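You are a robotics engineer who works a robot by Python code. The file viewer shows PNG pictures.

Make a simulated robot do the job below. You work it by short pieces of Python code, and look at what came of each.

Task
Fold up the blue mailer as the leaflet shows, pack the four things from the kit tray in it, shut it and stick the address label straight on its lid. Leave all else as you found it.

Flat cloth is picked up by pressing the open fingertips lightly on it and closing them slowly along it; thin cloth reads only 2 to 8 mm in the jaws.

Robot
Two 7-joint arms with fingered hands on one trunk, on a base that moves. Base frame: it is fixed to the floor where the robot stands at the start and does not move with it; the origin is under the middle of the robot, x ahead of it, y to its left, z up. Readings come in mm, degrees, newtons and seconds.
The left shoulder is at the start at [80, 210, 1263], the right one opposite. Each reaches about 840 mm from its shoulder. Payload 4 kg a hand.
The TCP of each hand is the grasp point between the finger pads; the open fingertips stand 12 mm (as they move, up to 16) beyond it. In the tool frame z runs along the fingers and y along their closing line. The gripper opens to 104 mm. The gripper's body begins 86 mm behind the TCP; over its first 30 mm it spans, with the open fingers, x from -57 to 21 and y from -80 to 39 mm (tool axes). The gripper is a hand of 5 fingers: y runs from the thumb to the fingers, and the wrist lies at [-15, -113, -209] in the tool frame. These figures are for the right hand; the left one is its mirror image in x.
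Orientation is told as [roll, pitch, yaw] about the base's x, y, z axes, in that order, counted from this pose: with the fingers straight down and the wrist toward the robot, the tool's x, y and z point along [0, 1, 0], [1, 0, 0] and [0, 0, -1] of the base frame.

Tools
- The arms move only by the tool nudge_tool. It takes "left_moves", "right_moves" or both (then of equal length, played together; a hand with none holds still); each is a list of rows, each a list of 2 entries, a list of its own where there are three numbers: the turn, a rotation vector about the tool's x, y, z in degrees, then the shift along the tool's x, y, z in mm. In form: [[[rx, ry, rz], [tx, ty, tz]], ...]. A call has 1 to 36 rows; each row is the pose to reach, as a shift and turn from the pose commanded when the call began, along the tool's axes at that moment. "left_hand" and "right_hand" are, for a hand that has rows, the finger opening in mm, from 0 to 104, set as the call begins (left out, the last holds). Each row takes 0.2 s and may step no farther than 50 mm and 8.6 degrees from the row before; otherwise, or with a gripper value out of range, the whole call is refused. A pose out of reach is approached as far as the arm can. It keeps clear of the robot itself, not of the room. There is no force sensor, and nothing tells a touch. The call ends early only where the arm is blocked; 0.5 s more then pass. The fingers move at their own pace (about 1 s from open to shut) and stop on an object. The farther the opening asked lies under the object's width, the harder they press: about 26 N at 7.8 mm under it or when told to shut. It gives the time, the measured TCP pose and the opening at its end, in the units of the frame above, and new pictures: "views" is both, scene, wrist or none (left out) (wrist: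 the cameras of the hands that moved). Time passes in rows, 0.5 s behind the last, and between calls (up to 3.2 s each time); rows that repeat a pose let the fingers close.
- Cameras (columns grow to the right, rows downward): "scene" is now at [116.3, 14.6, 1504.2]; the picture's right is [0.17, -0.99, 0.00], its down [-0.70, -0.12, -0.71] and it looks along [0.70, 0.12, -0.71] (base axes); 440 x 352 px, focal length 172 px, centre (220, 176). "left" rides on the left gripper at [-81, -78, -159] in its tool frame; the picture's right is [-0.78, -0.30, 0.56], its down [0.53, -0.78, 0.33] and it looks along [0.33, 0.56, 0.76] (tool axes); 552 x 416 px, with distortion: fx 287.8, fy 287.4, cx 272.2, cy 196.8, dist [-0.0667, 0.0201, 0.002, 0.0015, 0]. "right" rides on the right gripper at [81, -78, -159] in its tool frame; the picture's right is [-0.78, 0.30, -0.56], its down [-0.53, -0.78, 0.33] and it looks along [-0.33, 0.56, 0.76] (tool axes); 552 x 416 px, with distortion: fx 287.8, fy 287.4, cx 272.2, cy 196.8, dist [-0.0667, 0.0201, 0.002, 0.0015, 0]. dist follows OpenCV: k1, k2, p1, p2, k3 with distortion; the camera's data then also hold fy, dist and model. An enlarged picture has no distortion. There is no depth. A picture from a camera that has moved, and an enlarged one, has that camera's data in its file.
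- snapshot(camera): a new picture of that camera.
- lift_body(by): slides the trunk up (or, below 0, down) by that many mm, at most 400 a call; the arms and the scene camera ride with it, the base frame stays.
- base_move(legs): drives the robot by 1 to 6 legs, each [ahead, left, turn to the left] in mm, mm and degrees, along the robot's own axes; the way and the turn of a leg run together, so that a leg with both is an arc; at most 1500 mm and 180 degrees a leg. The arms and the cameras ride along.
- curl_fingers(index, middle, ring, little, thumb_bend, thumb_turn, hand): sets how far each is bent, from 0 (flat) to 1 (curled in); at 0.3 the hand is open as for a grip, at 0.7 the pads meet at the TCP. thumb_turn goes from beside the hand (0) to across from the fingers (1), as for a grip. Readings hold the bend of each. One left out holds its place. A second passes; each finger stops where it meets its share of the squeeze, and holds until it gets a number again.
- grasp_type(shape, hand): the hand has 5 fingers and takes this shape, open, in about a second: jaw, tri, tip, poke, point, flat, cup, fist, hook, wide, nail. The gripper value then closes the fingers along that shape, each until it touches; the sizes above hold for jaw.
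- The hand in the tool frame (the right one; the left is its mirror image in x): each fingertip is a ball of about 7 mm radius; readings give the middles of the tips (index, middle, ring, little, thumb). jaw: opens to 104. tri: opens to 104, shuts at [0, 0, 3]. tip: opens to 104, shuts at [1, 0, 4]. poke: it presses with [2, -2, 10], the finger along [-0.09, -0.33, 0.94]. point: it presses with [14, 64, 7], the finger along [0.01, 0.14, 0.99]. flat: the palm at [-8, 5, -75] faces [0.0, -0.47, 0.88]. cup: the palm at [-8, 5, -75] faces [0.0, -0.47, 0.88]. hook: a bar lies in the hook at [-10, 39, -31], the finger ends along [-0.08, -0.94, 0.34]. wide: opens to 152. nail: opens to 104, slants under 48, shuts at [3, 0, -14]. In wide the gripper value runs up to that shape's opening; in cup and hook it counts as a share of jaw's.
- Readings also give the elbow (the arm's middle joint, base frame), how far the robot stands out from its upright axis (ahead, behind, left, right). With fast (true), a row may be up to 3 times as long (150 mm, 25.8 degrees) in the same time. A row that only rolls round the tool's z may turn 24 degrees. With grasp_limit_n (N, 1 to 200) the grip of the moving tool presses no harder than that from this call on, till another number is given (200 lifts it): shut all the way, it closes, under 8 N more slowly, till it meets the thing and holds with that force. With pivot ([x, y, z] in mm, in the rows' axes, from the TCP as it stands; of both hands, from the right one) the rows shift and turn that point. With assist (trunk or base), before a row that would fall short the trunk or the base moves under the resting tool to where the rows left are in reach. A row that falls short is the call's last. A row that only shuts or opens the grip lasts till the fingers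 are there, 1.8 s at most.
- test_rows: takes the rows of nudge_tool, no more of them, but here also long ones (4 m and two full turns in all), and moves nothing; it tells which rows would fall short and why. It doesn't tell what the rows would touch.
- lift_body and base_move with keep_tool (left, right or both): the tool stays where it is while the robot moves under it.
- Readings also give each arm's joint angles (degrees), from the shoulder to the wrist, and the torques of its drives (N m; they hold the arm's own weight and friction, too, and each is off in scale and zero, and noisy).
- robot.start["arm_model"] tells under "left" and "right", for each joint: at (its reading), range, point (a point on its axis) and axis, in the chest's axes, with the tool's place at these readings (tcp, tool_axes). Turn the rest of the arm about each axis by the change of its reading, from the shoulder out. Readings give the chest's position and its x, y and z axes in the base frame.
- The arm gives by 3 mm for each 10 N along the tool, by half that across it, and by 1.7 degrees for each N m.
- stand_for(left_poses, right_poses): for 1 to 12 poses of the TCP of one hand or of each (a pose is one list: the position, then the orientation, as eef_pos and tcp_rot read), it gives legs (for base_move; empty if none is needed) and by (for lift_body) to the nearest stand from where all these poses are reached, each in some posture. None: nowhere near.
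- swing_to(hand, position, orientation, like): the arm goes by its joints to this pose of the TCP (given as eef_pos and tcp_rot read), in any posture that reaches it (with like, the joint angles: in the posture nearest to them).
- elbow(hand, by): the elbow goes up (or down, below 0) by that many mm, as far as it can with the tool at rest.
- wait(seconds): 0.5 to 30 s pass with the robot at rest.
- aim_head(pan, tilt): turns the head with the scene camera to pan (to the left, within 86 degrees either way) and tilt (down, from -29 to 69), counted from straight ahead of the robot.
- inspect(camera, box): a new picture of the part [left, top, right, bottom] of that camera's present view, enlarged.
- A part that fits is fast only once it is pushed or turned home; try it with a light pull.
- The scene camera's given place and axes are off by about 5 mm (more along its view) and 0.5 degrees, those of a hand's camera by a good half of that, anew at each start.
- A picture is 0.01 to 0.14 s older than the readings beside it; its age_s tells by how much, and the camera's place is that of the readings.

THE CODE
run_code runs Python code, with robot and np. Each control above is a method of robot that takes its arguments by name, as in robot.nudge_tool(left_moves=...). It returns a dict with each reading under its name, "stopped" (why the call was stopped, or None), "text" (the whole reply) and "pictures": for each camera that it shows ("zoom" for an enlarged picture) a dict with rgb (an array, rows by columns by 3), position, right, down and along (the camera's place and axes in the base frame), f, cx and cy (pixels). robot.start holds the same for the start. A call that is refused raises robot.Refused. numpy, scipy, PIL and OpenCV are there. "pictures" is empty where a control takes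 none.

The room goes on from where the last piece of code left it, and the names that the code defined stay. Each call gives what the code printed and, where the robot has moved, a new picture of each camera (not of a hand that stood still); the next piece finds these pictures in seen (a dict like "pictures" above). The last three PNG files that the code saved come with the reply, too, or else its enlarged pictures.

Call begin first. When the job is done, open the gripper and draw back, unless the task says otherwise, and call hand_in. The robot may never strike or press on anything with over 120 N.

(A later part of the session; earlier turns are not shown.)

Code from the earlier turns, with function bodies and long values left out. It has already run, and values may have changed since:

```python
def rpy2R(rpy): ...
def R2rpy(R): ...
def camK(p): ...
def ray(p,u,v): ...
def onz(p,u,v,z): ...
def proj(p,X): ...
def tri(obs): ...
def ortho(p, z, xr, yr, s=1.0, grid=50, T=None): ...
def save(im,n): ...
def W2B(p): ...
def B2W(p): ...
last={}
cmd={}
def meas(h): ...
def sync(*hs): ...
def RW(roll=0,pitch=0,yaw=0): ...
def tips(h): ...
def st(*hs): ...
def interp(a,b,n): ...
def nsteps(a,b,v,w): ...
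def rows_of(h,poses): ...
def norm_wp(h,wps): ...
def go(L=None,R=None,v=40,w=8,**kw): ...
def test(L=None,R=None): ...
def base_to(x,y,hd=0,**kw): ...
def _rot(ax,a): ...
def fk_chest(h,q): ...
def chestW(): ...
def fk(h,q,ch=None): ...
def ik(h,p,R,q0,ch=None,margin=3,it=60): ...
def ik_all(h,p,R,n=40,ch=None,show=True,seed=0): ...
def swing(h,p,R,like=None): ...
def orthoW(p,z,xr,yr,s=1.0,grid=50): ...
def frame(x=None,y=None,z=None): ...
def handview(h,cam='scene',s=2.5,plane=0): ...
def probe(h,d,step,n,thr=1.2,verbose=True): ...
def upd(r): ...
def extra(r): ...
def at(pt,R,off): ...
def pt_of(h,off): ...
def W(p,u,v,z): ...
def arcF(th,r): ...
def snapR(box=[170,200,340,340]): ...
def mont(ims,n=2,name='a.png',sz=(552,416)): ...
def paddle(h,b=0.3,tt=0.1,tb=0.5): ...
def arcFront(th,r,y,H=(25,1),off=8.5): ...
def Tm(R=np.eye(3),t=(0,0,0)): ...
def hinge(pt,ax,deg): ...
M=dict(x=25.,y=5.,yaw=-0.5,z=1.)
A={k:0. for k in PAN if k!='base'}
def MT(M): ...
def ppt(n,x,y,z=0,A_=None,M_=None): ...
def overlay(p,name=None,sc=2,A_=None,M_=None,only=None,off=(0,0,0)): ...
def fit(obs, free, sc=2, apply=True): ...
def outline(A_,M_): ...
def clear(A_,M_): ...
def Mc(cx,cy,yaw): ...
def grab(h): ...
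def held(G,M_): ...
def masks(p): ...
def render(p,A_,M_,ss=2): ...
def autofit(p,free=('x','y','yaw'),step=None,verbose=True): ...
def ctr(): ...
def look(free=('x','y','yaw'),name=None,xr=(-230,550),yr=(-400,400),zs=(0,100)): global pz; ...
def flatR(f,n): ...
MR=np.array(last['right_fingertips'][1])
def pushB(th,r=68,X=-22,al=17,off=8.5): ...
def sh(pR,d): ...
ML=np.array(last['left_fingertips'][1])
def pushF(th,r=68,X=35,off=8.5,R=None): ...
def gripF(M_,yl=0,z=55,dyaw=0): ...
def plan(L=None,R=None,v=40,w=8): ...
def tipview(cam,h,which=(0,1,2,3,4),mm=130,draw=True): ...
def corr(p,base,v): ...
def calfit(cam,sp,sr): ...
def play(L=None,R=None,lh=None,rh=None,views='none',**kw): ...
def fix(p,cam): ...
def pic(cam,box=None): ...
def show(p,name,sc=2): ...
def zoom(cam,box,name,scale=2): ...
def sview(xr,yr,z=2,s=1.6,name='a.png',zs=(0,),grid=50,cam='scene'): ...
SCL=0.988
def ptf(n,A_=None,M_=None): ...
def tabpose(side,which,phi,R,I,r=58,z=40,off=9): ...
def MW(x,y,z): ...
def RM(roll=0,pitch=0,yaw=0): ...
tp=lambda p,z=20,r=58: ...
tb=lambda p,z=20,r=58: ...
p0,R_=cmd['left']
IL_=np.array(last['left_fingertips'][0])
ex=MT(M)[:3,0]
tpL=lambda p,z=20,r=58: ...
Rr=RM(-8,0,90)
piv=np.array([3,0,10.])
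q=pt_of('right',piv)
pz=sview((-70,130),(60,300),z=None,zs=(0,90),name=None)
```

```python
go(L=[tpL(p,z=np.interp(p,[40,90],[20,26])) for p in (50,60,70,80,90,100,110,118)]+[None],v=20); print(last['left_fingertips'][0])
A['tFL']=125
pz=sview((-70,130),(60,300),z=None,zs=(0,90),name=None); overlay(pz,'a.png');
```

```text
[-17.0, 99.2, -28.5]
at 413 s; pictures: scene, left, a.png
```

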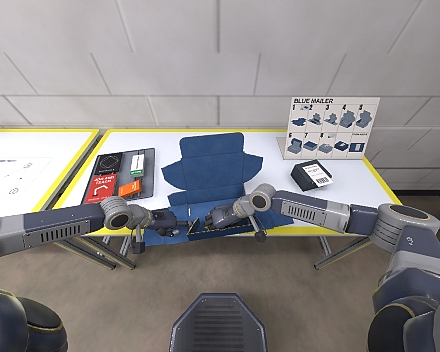

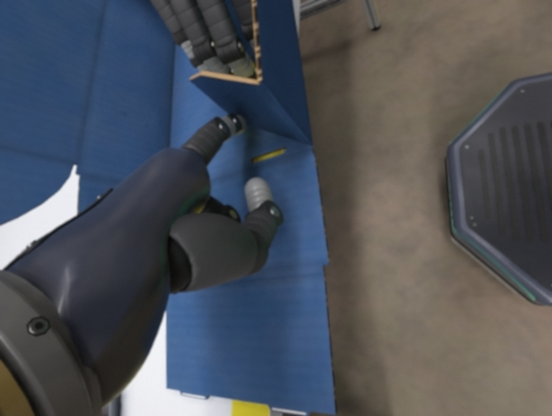

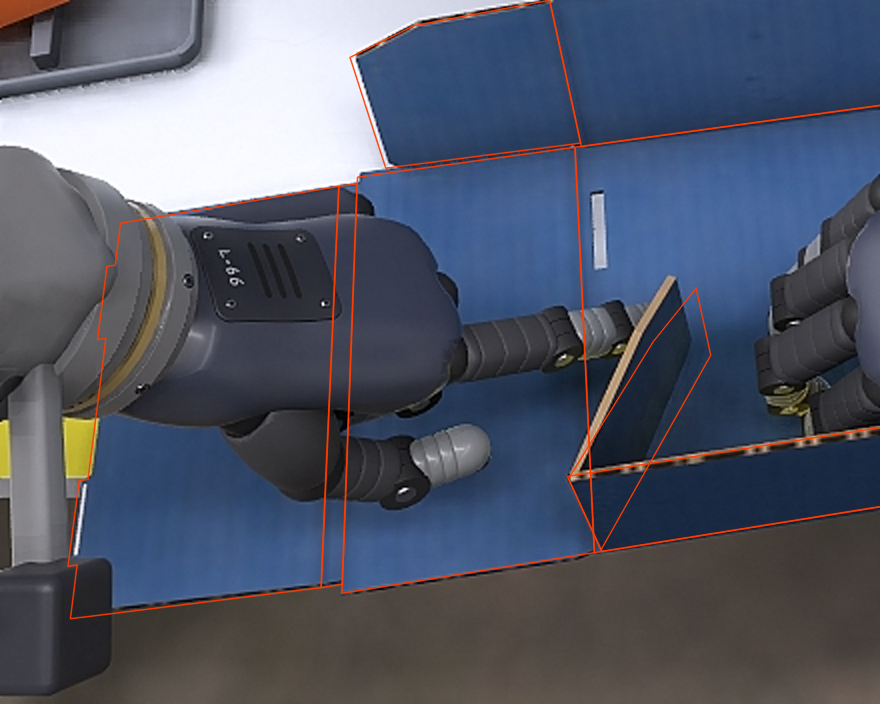

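```python
go(L=[tpL(128,z=26),None],v=8); print(last['left_fingertips'][0])
pz1=sview((-70,130),(60,300),z=None,zs=(0,90),name=None); overlay(pz1,'b.png')
go(L=[tpL(p,z=26) for p in (115,100,85,65)]+[sh(tpL(65,z=26),[-10,70,40]),None],v=20)
A['tFL']=84
p0,R_=cmd['right']
go(R=[(p0+[0,0,22]+8*ex,R_),(MW(80,-8,35),RM(0,0,90)),(MW(101,-8,24),RM(0,0,90)),None],v=10,w=4)
look(free=('x','y','yaw','B'),zs=(0,330),xr=(-100,250),yr=(-330,380))
go(R=[(MW(101,-8,6),RM(0,0,90)),None],v=3); st('right')
tbL=lambda p,z=20,r=58: tabpose('L','B',p,RM(0,8,-np.interp(p,[0,60],[95,78])),IL_,z=z,r=r)
test(L=[sh(tbL(-20),[-10,60,40]),tbL(-15),tbL(0),tbL(60),tbL(125)])
pz=sview((-70,170),(60,300),z=None,zs=(0,90),name=None); overlay(pz,'a.png');
```

```text
[-10.1, 100.3, -29.1]
{'x': -5.1, 'y': 27.4, 'yaw': 9.5, 'B': 80.4}
right pos [96.  37.7 14. ] rpy [-0.4 -0.8 99.6] err [0.2 1.5 8. ] w 90.6 q [ 24.  62. -95.  66. 102. -56. -69.] elb [ -61.3 -300.1  288.7]
every row is in reach
left fingertips at the last pose, as now bent (base frame): [[621.0, 329.0, 823.0], [570.0, 415.0, 870.0], [580.0, 427.0, 876.0], [590.0, 434.0, 880.0], [573.0, 372.0, 835.0]]
at 424 s; pictures: scene, right, left, b.png, a.png
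```

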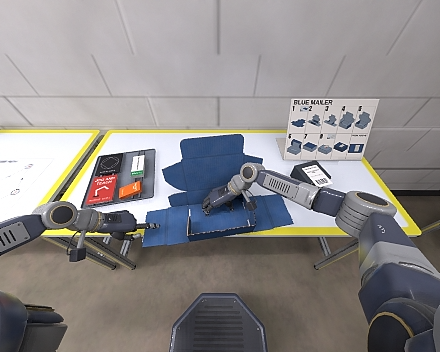

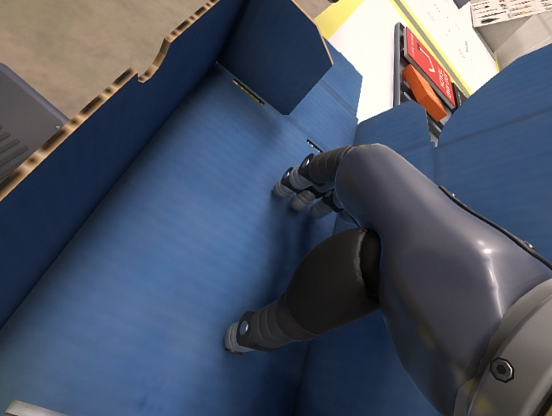

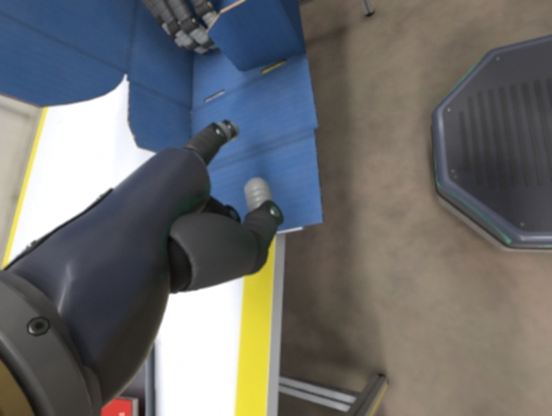

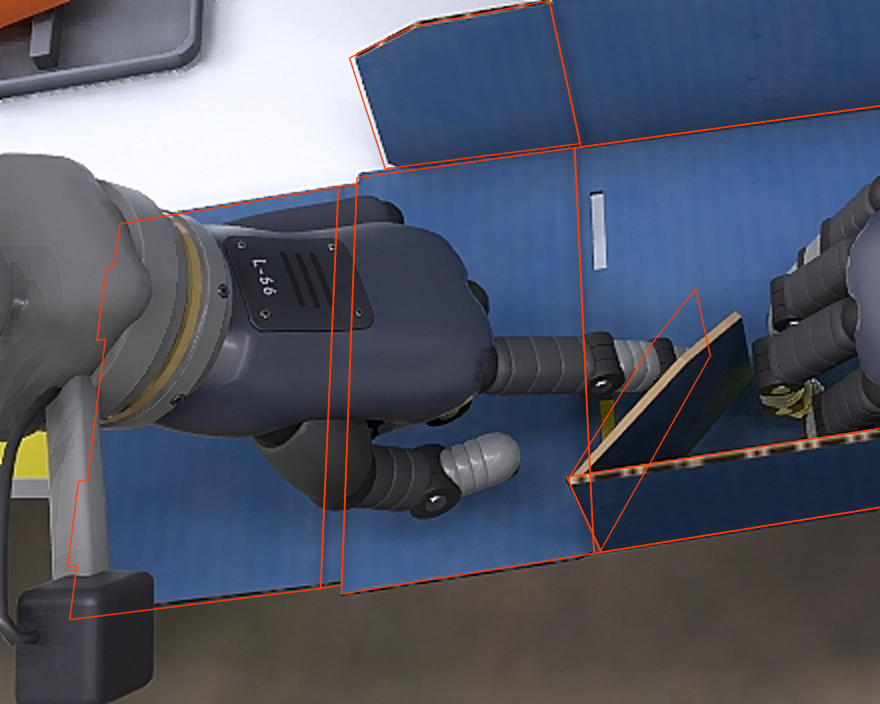

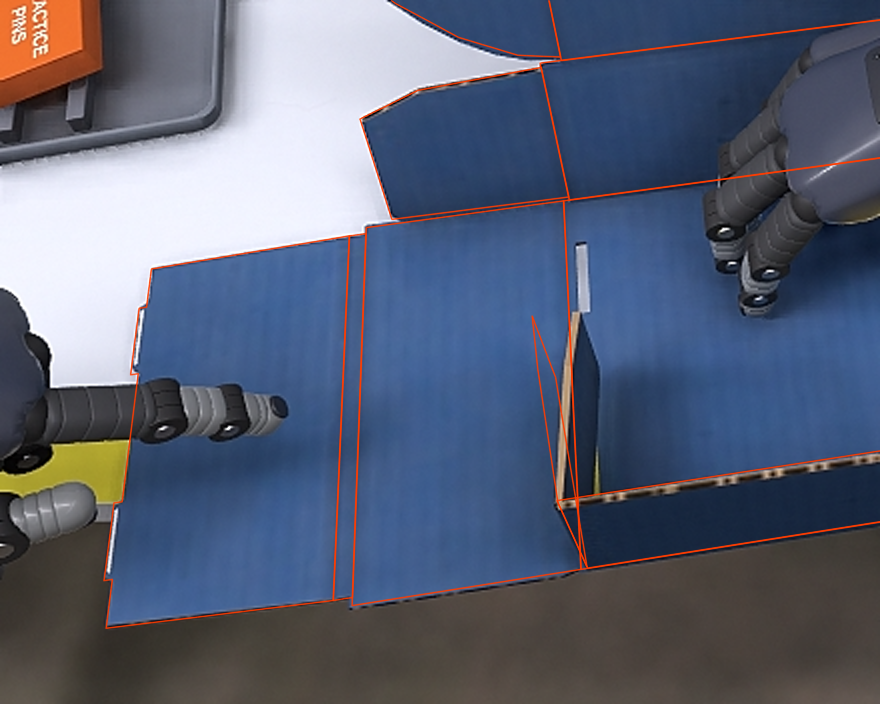

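```python
A['tFL']=99
go(L=[sh(tbL(-20),[-10,60,50]),sh(tbL(-15),[-5,30,5]),tbL(-15),tbL(-4),None],v=20); st('left')
go(L=[tbL(p) for p in (5,13,22,31,40)]+[None],v=20)
A['tBL']=38
pz1=sview((0,200),(60,300),z=None,zs=(0,90),name=None); overlay(pz1,'b.png');
```

```text
left pos [142.6 330.8  11.1] rpy [ -0.    7.6 -85.5] err [-0.8 -0.   0.3] w 50.6 q [  49.   74. -107.   55.  118.  -63.  -90.] elb [-120.9  479.8  353.2]
at 430 s; pictures: scene, left, b.png
```

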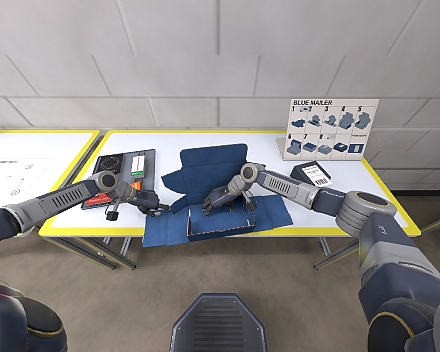

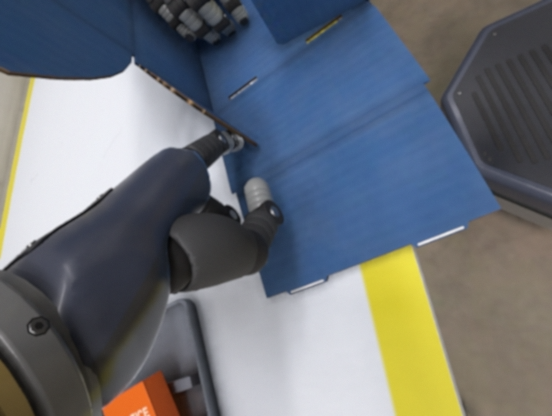

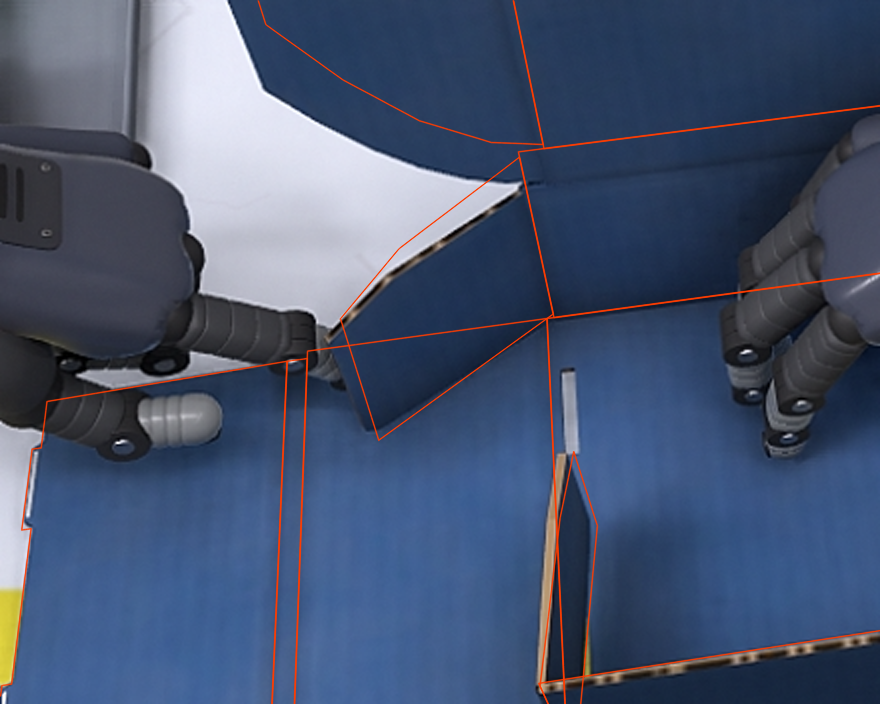

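```python
A['B']=86
go(L=[tbL(p,z=np.interp(p,[40,90],[20,26])) for p in (50,60,70,80,90,100,110,120)]+[None],v=20); print(last['left_fingertips'][0])
A['tBL']=122
pz1=sview((0,200),(60,300),z=None,zs=(0,90),name=None); overlay(pz1,'b.png');
```

```text
[-3.2, 99.4, -27.8]
at 433 s; pictures: scene, left, b.png
```

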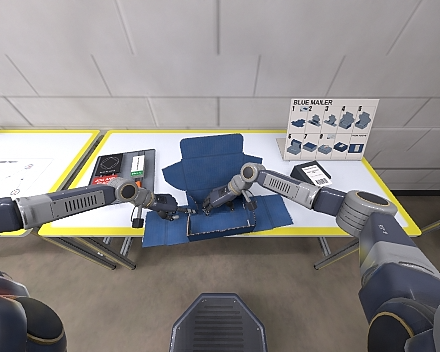

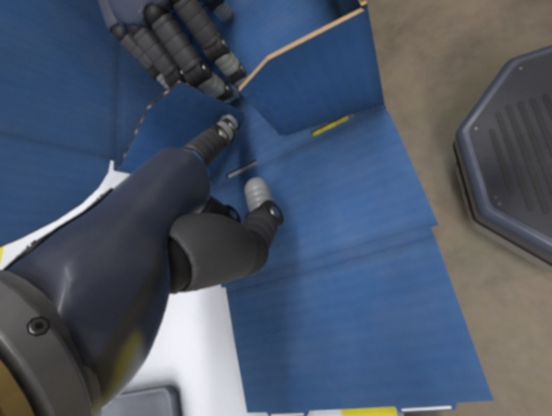

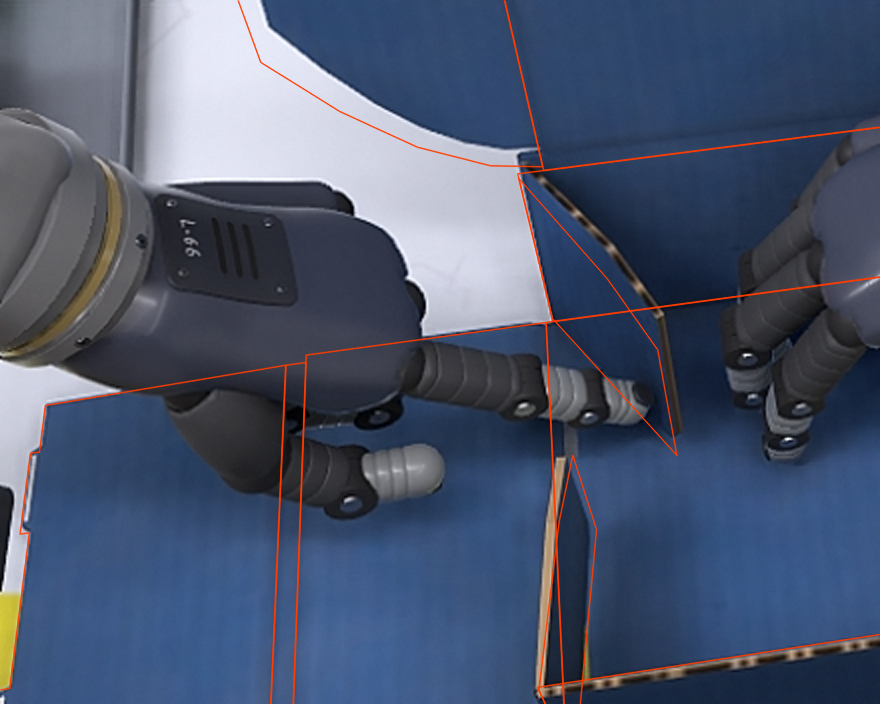

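```python
go(L=[tbL(p,z=26) for p in (105,90,75,62)]+[sh(tbL(62,z=26),[-20,70,50]),None],v=20)
Rh=RM(0,0,90)
go(R=[(MW(95,-8,25),Rh),(MW(48,20,40),Rh),(MW(48,58,40),Rh),None,(MW(55,10,40),Rh),(MW(95,-30,40),Rh),(MW(95,-60,40),Rh),None,(MW(85,-10,45),Rh),(MW(60,-10,150),Rh),(MW(20,-200,170),RM(0,0,60))],v=12)
A.update(tBL=83,tFL=88,tBR=88,B=82)
look(free=('x','y','yaw','B'),zs=(0,330),xr=(-100,250),yr=(-330,380))
pz=sview((-50,200),(-150,200),z=None,zs=(0,90),name='a.png'); overlay(pz,'b.png');
```

```text
{'x': -5.1, 'y': 27.9, 'yaw': 9.5, 'B': 79.6}
at 448 s; pictures: scene, right, left, a.png, b.png
```

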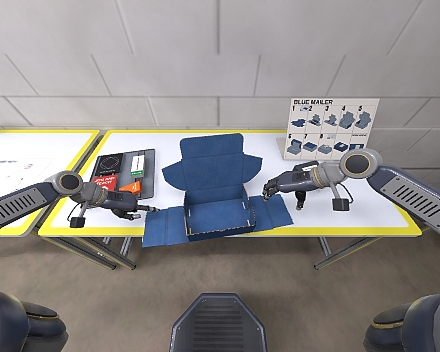

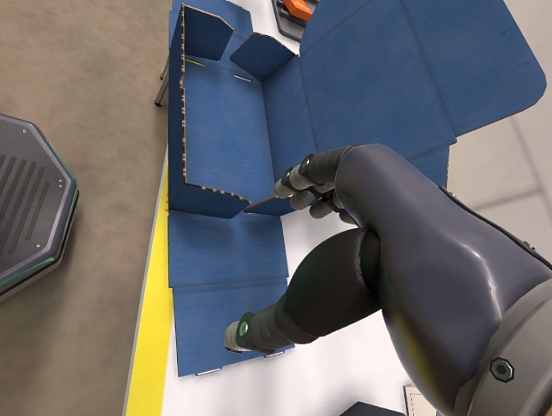

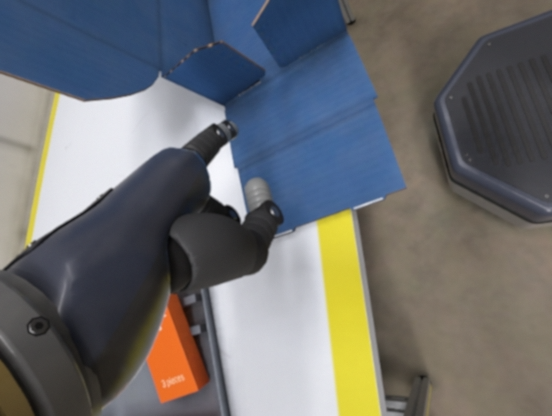

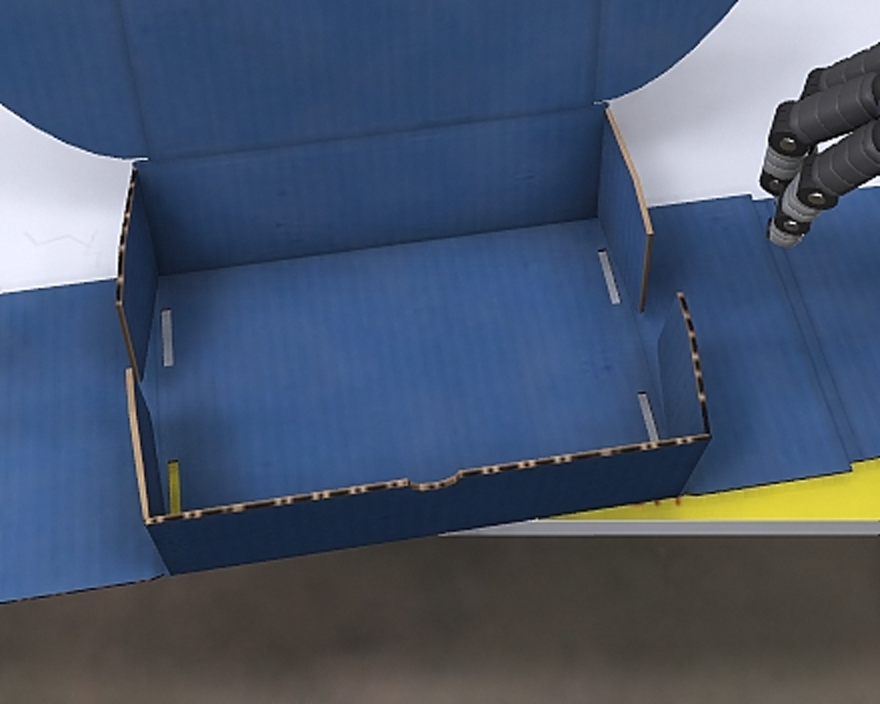

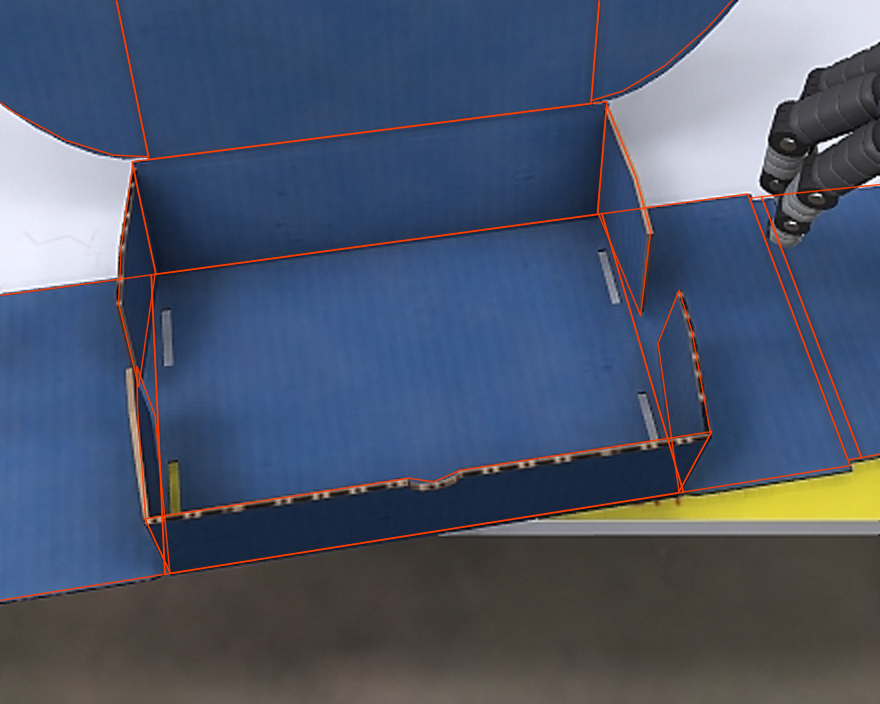

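```python
Rh=RM(0,0,90)
go(R=[(MW(55,-40,150),Rh),(MW(55,-40,24),Rh),None],rh=55,v=25)
go(R=[(MW(55,-40,6),Rh),None],v=3); st('right')
look(free=('x','y','yaw','B'),zs=(0,330),xr=(-100,250),yr=(-330,380))
Rb=RM(0,-10,-105)
def backpush(th,y=100,r=66): 
    t=np.radians(th); return at(MW(159.5+r*np.cos(t)+10*np.sin(t),y,2+r*np.sin(t)-10*np.cos(t)),Rb,IL_)
test(L=[sh(backpush(70,230),[0,0,20]),backpush(70,150),backpush(72),backpush(93)])
go(L=[sh(backpush(70,230),[0,0,20]),backpush(70,150),backpush(72)],v=20)
go(L=[backpush(t) for t in (80,86,92)]+[None,backpush(85),backpush(72),backpush(70,150),sh(backpush(70,230),[0,0,20])],v=8)
A['B']=89
look(free=('x','y','yaw','B','lid'),zs=(0,330),xr=(-100,250),yr=(-330,380),name='a.png'); st()
```

```text
right pos [55.6 -0.7 14.6] rpy [-0.2  0.  99.3] err [-0.2  1.8  8.6] w 55.3 q [  36.   62. -102.   79.   99.  -54.  -66.] elb [ -85.7 -342.5  296.6]
{'x': -4.9, 'y': 27.9, 'yaw': 9.6, 'B': 79.5}
every row is in reach
left fingertips at the last pose, as now bent (base frame): [[667.0, 362.0, 871.0], [658.0, 471.0, 885.0], [671.0, 479.0, 890.0], [683.0, 482.0, 894.0], [643.0, 423.0, 862.0]]
{'x': -4.8, 'y': 27.9, 'yaw': 9.7, 'B': 88.5, 'lid': 1.9}
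left pos [164.7 376.   40.3] rpy [  0.1 -10.2 -95.3] err [-1.4  0.7  0.3] w 50.9 q [  35.   70.  -92.   10.  129.  -96. -125.] elb [-72.7 424.8 327.5]
right pos [54.1 -0.8 15.3] rpy [-0.3  0.1 99.4] err [-1.7  1.6  9.3] w 55.1 q [  36.   62. -102.   79.   99.  -54.  -66.] elb [ -85.7 -342.5  296.6]
at 463 s; pictures: scene, right, left, a.png
```

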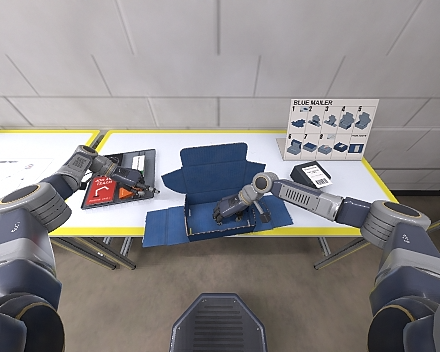

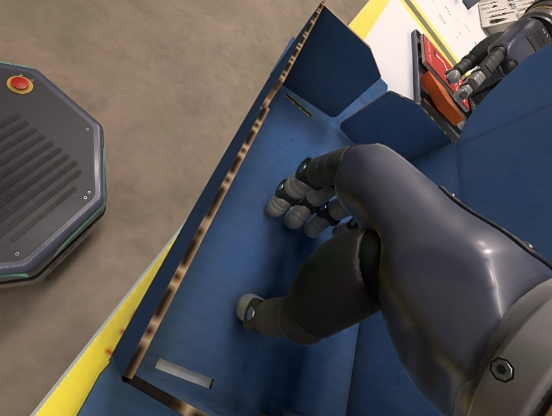

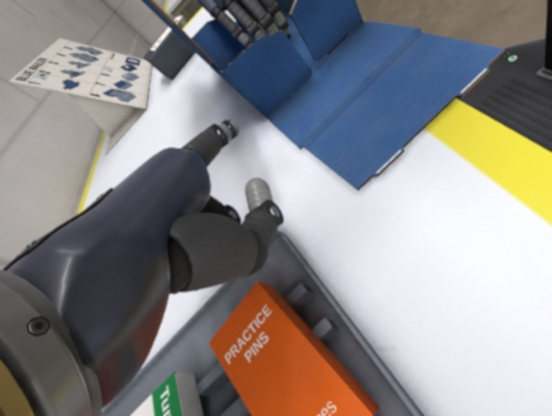

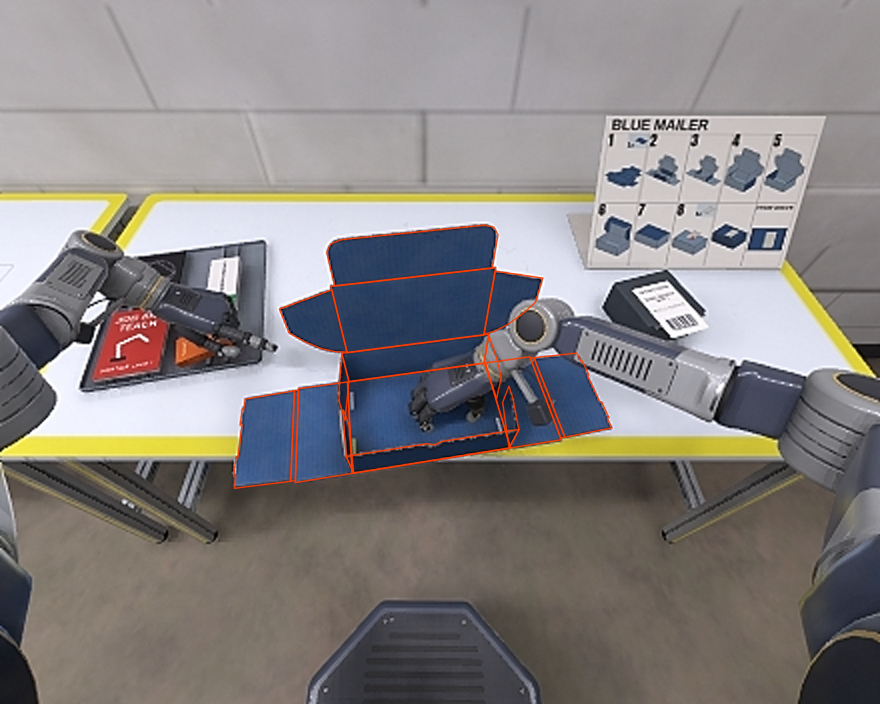

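```python
Rf=RM(0,-10,-30)
def frontpush(th,y=70,r=66): 
    t=np.radians(th); return at(MW(-r*np.cos(t)-10*np.sin(t),y,2+r*np.sin(t)-10*np.cos(t)),Rf,IL_)
go(L=[sh(backpush(70,230),[-30,10,90]),at(MW(-30,230,150),RM(0,-10,-60),IL_),sh(frontpush(70),[-20,20,30]),frontpush(75)],v=30)
go(L=[frontpush(85),frontpush(93),None,frontpush(80),sh(frontpush(70),[-20,20,0]),at(MW(-60,250,90),RM(0,-20,-20),IL_)],v=8+10)
A['F']=90
pz=sview((-50,200),(-150,200),z=None,zs=(0,90),name=None); overlay(pz,'b.png')
upd(robot.grasp_type(shape='flat',hand='left'))
p0,R_=cmd['right']; go(R=[(p0+[0,0,14],R_)],v=7)
cr=cmd['right']
r=upd(robot.base_move(legs=[[-130,40,0]],keep_tool='right')); r=upd(robot.lift_body(by=-80,keep_tool='both')); upd(robot.wait(seconds=0.7)); sync(); st()
ML=np.array(last['left_fingertips'][1]); print(ML)
def sidechain(side,th,psi,x):
    s=1 if side=='L' else -1
    A_=dict(A); A_['S'+side]=th; A_['b'+side]=psi/2; A_['I'+side]=psi/2
    T=ptf('I'+side,A_); er=s*T[:3,1]/SCL; en=T[:3,2]/SCL; ex=T[:3,0]/SCL
    return (T@np.array([x,216*s,0,1]))[:3],er,en,ex
def pushS(side,th,psi,x,r=50,al=17,off=9):
    h,er,en,ex=sidechain(side,th,psi,x); a=np.radians(al)
    return at(h+r*er-off*en,flatR(np.cos(a)*ex+np.sin(a)*en,en),ML if side=='L' else MR)
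seqS=[(0,0,27),(5,6,27),(12,12,27),(22,18,32),(35,22,45),(50,25,55),(65,28,60),(80,30,60),(91,34,60),(91,50,60),(91,65,60),(91,80,60),(91,95,60)]
apprL=[sh(pushS('L',80,20,27),[-110,230,-60]),sh(pushS('L',45,10,27),[-110,160,-110]),sh(pushS('L',10,0,27),[-90,80,-70]),sh(pushS('L',0,0,27),[-50,20,-40]),sh(pushS('L',0,0,27),[0,0,-18])]
test(L=apprL+[pushS('L',*s) for s in seqS])
```

```text
>> ["left hand out of reach, approached as far as the arm can: row 12 (row 12: the arm would meet the robot's body; short by 11.0 mm and 2.0 degrees)"]
STOPPED: None
left pos [-111.2  328.6  109.4] rpy [ -0.1 -10.1 -52.3] err [0. 0. 0.] w 50.9 q [ 107.  102. -136.  119.  159.  -28. -110.] elb [-392.1  524.4  507.3]
right pos [55.5 -1.5 13.9] rpy [-0.3 -0.1 99.3] err [-0.3  1.   7.9] w 54.4 q [  36.   62. -101.   78.   99.  -54.  -66.] elb [ -90.3 -345.   295.1]
Traceback (most recent call last):
  File "code83", line 4, in <module>
    go(L=[sh(backpush(70,230),[-30,10,90]),at(MW(-30,230,150),RM(0,-10,-60),IL_),sh(frontpush(70),[-20,20,30]),frontpush(75)],v=30)
    ~~^^^^^^^^^^^^^^^^^^^^^^^^^^^^^^^^^^^^^^^^^^^^^^^^^^^^^^^^^^^^^^^^^^^^^^^^^^^^^^^^^^^^^^^^^^^^^^^^^^^^^^^^^^^^^^^^^^^^^^^^^^^^^
  File "code6", line 62, in go
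    Lo,Ro=plan(L,R,v,w); return play(Lo,Ro,**kw)
                                ~~~~^^^^^^^^^^^^
  File "code60", line 14, in play
    print('STOPPED:',r['stopped']); sync(*([ 'left'] if L else [])+(['right'] if R else [])); st(); raise RuntimeError('move cut short')
                                                                                                    ^^^^^^^^^^^^^^^^^^^^^^^^^^^^^^^^^^^^
RuntimeError: move cut short
at 467 s; pictures: scene, left
```

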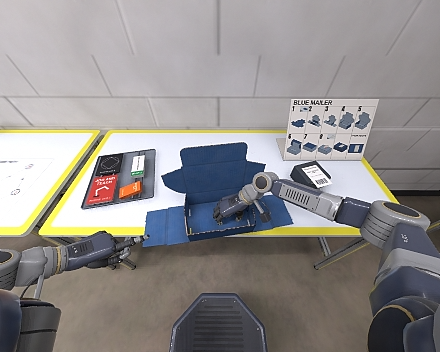

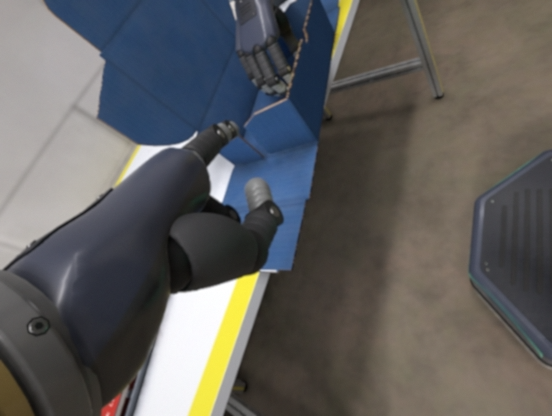

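```python
p0,R_=cmd['right']; go(R=[(p0+[0,0,14],R_)],v=7)
r=upd(robot.base_move(legs=[[-120,30,0]],keep_tool='right')); upd(robot.wait(seconds=0.7)); sync()
go(L=[(cmd['left'][0]+[130,-30,0],None)],v=30)
upd(robot.elbow(hand='left',by=-350)); upd(robot.wait(seconds=0.5)); sync(); st()
look(free=('x','y','yaw','B'),zs=(0,330),xr=(-100,250),yr=(-330,380))
go(R=[(MW(55,-40,20),Rh),(MW(55,-40,6),Rh),None],v=4); st('right')
test(L=[sh(frontpush(70),[-20,20,30]),frontpush(75),frontpush(93)])
```

```text
>> ['left hand out of reach, approached as far as the arm can: row 1']
left pos [-101.7  330.2  109. ] rpy [ -0.2 -10.2 -52.1] err [0. 0. 0.] w 50.9 q [ 82.  18. -53. 107.  62. -98. -60.] elb [-424.   361.6  139.2]
right pos [52.8 -2.1 19.5] rpy [ 0.   0.  99.7] err [0. 0. 0.] w 55.2 q [ 21.  66. -89.  45. 110. -67. -87.] elb [-167.2 -257.5  309.2]
{'x': -5.0, 'y': 27.7, 'yaw': 9.8, 'B': 88.5}
right pos [55.2 -1.  14.8] rpy [-0.1 -0.1 99.7] err [-0.8  1.4  8.8] w 55.1 q [ 19.  65. -88.  41. 111. -68. -89.] elb [-165.1 -249.   306.1]
every row is in reach
left fingertips at the last pose, as now bent (base frame): [[532.0, 248.0, 869.0], [423.0, 267.0, 883.0], [419.0, 282.0, 888.0], [419.0, 294.0, 892.0], [467.0, 241.0, 860.0]]
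at 478 s; pictures: scene, left, 558_zoom.png
```

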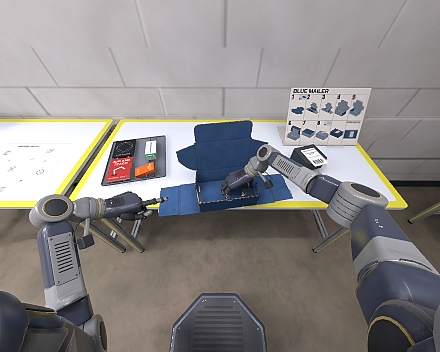

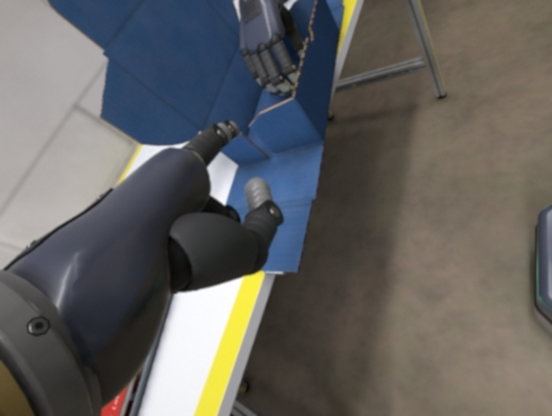

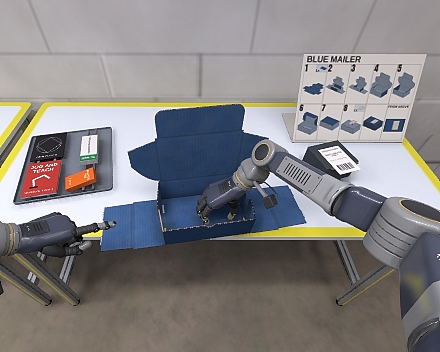

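```python
go(L=[sh(frontpush(70),[-30,30,40]),frontpush(75)],v=30)
go(L=[frontpush(85),frontpush(93),None,frontpush(80),sh(frontpush(70),[-20,20,0]),at(MW(-80,300,90),RM(0,-20,-20),IL_)],v=18)
A['F']=90
pz=sview((-50,200),(-150,200),z=None,zs=(0,90),name=None); overlay(pz,'b.png')
upd(robot.grasp_type(shape='flat',hand='left'))
r=upd(robot.lift_body(by=-80,keep_tool='both')); upd(robot.wait(seconds=0.7)); st(); sync('left')
ML=np.array(last['left_fingertips'][1]); print(ML)
def sidechain(side,th,psi,x):
    s=1 if side=='L' else -1
    A_=dict(A); A_['S'+side]=th; A_['b'+side]=psi/2; A_['I'+side]=psi/2
    T=ptf('I'+side,A_); er=s*T[:3,1]/SCL; en=T[:3,2]/SCL; ex=T[:3,0]/SCL
    return (T@np.array([x,216*s,0,1]))[:3],er,en,ex
def pushS(side,th,psi,x,r=50,al=17,off=9):
    h,er,en,ex=sidechain(side,th,psi,x); a=np.radians(al)
    return at(h+r*er-off*en,flatR(np.cos(a)*ex+np.sin(a)*en,en),ML if side=='L' else MR)
seqS=[(0,0,27),(5,6,27),(12,12,27),(22,18,32),(35,22,45),(50,25,55),(65,28,60),(80,30,60),(91,34,60),(91,50,60),(91,65,60),(91,80,60),(91,95,60)]
apprL=[sh(pushS('L',80,20,27),[-110,230,-60]),sh(pushS('L',45,10,27),[-110,160,-110]),sh(pushS('L',10,0,27),[-90,80,-70]),sh(pushS('L',0,0,27),[-50,20,-40]),sh(pushS('L',0,0,27),[0,0,-18])]
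test(L=apprL+[pushS('L',*s) for s in seqS])
for p_,R_ in apprL: print(p_+R_@ML)
```

```text
left pos [-215.8  335.8   34.7] rpy [  0.3 -20.3 -10.6] err [-2.8 -0.7  0.3] w 0.2 q [  3. -51.  35. 135.  70. -48. -55.] elb [-661.6  254.4  174. ]
right pos [57.  -1.3 14.3] rpy [-0.2 -0.6 99.6] err [1.  1.1 8.3] w 54.7 q [ 23.  73. -87.  51. 112. -72. -80.] elb [-160.9 -273.5  262.4]
[ 11.3 106.2 -20. ]
left hand would fall short: row 4 (row 4: the arm would meet the robot's body; short by 28.0 mm and 154.0 degrees; another posture of the arm reaches the last pose; with assist the robot looks for a place from which the rows are in reach)
left fingertips at the last pose, as now bent (base frame): [[595.0, 254.0, 892.0], [592.0, 280.0, 893.0], [573.0, 293.0, 896.0], [541.0, 299.0, 903.0], [572.0, 207.0, 897.0]]
[-112.   397.9   81.9]
[-126.4  411.5   -7.9]
[-113.3  371.2  -52.5]
[-73.4 311.8 -47. ]
[-23.4 291.8 -25. ]
at 490 s; pictures: scene, left, b.png
```

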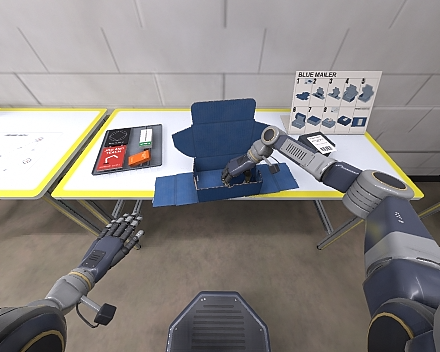

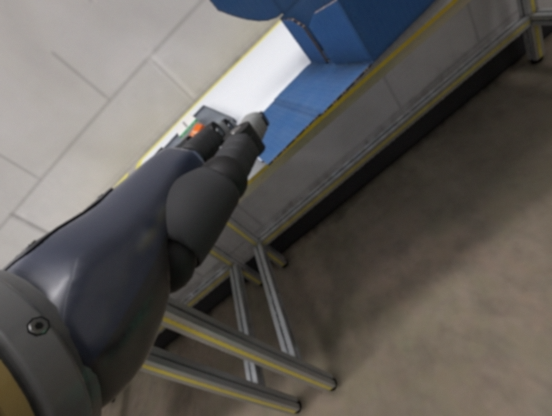

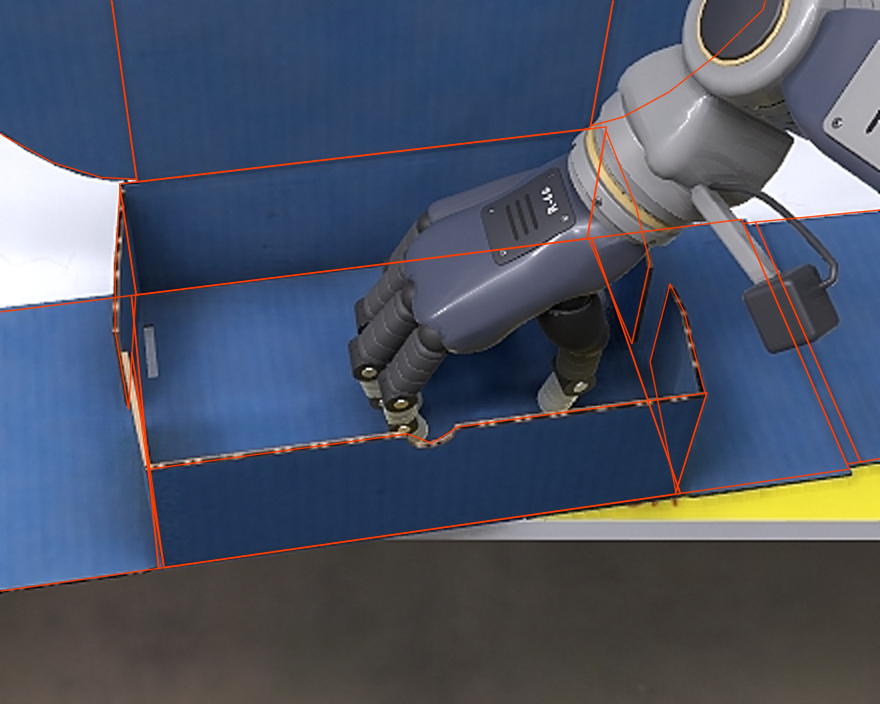

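```python
def test(L=None,R=None,quiet=False):
    a={}
    if L: a['left_moves']=rows_of('left',norm_wp('left',L))
    if R: a['right_moves']=rows_of('right',norm_wp('right',R))
    r=robot.test_rows(**a); t=' | '.join(l for l in r['text'].split('\n') if 'fingertips at' not in l)
    if not quiet: print(t)
    return 'every row is in reach' in t
def pushS(side,th,psi,x,r=50,al=17,off=9,be=0,lag=0):
    h,er,en,ex=sidechain(side,th,psi,x); a=np.radians(al); b=np.radians(be); l=np.radians(lag)
    en2=np.cos(l)*en-np.sin(l)*er; er2=np.cos(l)*er+np.sin(l)*en
    f=np.cos(a)*(np.cos(b)*ex-np.sin(b)*er2)+np.sin(a)*en2
    return at(h+r*er-off*en,flatR(f,en2),ML if side=='L' else MR)
for be,al,lag in ((0,17,0),(15,12,0),(25,12,0),(0,10,0),(-15,12,0),(0,12,20),(15,12,20)):
    kw=dict(be=be,al=al,lag=lag)
    ap=[sh(pushS('L',80,20,27,**kw),[-110,230,-60]),sh(pushS('L',45,10,27,**kw),[-90,160,-110]),sh(pushS('L',10,0,27,**kw),[-70,80,-70]),sh(pushS('L',0,0,27,**kw),[-40,20,-40]),sh(pushS('L',0,0,27,**kw),[0,0,-18])]
    print(kw,end=' '); test(L=ap+[pushS('L',*s,**kw) for s in seqS])
print(B2W(last['chest position'])); ik_all('left',*pushS('L',0,0,27),n=20);
```

```text
{'be': 0, 'al': 17, 'lag': 0} left hand would fall short: row 4 (row 4: the arm would meet the robot's body; short by 25.0 mm and 150.0 degrees; another posture of the arm reaches the last pose; with assist the robot looks for a place from which the rows are in reach)
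{'be': 15, 'al': 12, 'lag': 0} every row is in reach
{'be': 25, 'al': 12, 'lag': 0} left hand would fall short: row 4 (row 4: the arm would meet the robot's body; short by 21.0 mm and 129.0 degrees; another posture of the arm reaches the last pose; with assist the robot looks for a place from which the rows are in reach)
{'be': 0, 'al': 10, 'lag': 0} every row is in reach
{'be': -15, 'al': 12, 'lag': 0} left hand would fall short: row 4, 5, 6, 7, 18 (row 4: the arm would meet the robot's body; short by 23.0 mm and 139.0 degrees; another posture of the arm reaches the last pose; with assist the robot looks for a place from which the rows are in reach)
{'be': 0, 'al': 12, 'lag': 20} every row is in reach
{'be': 15, 'al': 12, 'lag': 20} every row is in reach
[-497.7   68.3  352.5]
[-12. -17.  -2.  66.  20.  77. 162.] elb [-523.  300.   71.] wr [-290.  242. -110.] mg 10
[  82.  -31.  -31.   66.  -46.   86. -163.] elb [-453.  111.  105.] wr [-290.  242. -110.] mg 9
[-102.  -28.   31.   66. -107. -101.  -40.] elb [-398.  432.   96.] wr [-290.  242. -110.] mg 5
[ 53. -23. -29.  66. 160. -77.   4.] elb [-509.  176.   84.] wr [-290.  242. -110.] mg 4
[ 104.  -38.  -27.   66.  -68.   98. -155.] elb [-381.   83.  128.] wr [-290.  242. -110.] mg 3
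[104. -38. -27.  66. 112. -98.  25.] elb [-381.   83.  128.] wr [-290.  242. -110.] mg 3
at 490 s; pictures: scene
```

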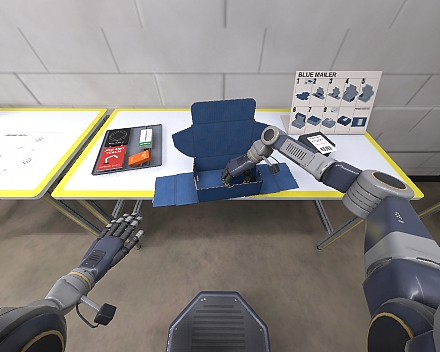

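```python
def pS(side,th,psi,x,r=46): return pushS(side,th,psi,x,r=r,be=15,al=13,lag=float(np.interp(th,[0,50],[15,0])))
ap=[sh(pS('L',80,20,27),[-110,230,-60]),sh(pS('L',45,10,27),[-90,160,-110]),sh(pS('L',10,0,27),[-70,80,-70]),sh(pS('L',0,0,27),[-40,20,-40]),sh(pS('L',0,0,27),[0,0,-20])]
if test(L=ap+[pS('L',*s) for s in seqS]):
    go(L=ap[:4],v=30); go(L=ap[4:]+[None],v=15); st('left'); print(tips('left'))
    p1=sview((-60,200),(100,350),z=None,zs=(0,100),name='b.png')
```

```text
every row is in reach
left pos [-103.8  290.3   40.7] rpy [-164.1   27.3    1.8] err [ 3.6 -0.2 -0.3] w 0.2 q [ 18. -21.   2.  73. 149. -69.  12.] elb [-535.1  241.2   76.8]
[[-28.8 310.8 -20.6]
 [-19.6 287.6 -27.9]
 [-31.2 267.6 -31.3]
 [-56.9 249.  -38.7]
 [-70.1 343.1 -15.4]]
at 497 s; pictures: scene, left, b.png
```

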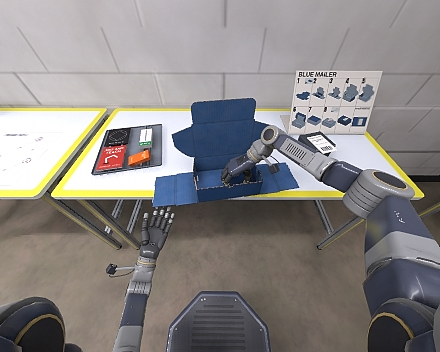

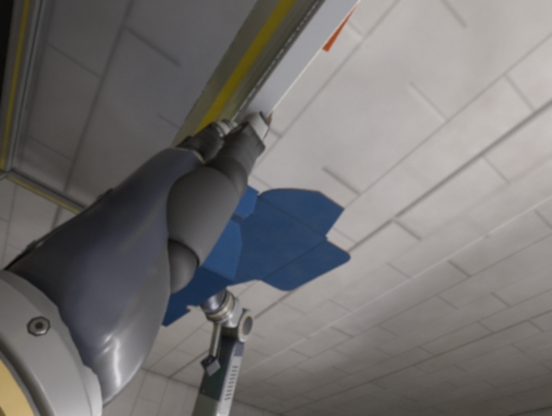

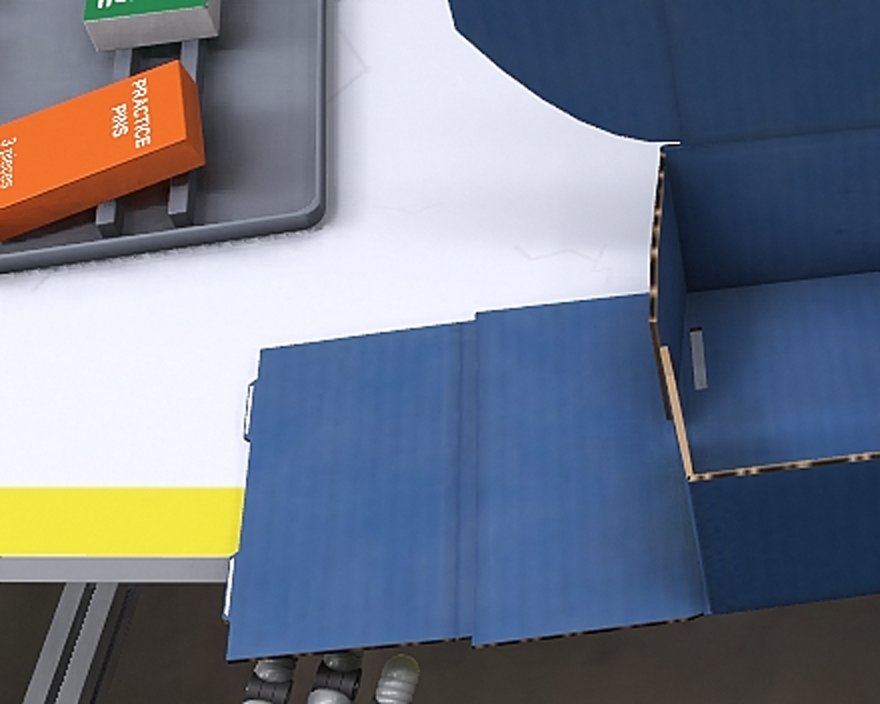

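```python
go(L=[pS('L',*s) for s in seqS[:6]]+[None],v=20)
A.update(SL=48,bL=12,IL=12)
p1=sview((-60,200),(60,330),z=None,zs=(0,180),name=None); overlay(p1,'b.png')
go(L=[pS('L',*s) for s in seqS[6:9]]+[None],v=20); print(last['left_joint torques'],last['left_fingertips'])
A.update(SL=88,bL=17,IL=17)
p2=sview((-60,200),(0,270),z=None,zs=(0,180),name=None); overlay(p2,'a.png');
```

```text
[-0.06, 3.24, 0.35, 8.01, -0.06, 1.3, -0.03] [[-10.8, 96.5, -24.1], [11.3, 106.2, -20.0], [32.5, 96.9, -23.0], [54.7, 76.9, -36.0], [-40.5, 57.2, -46.5]]
at 502 s; pictures: scene, left, b.png, a.png
```

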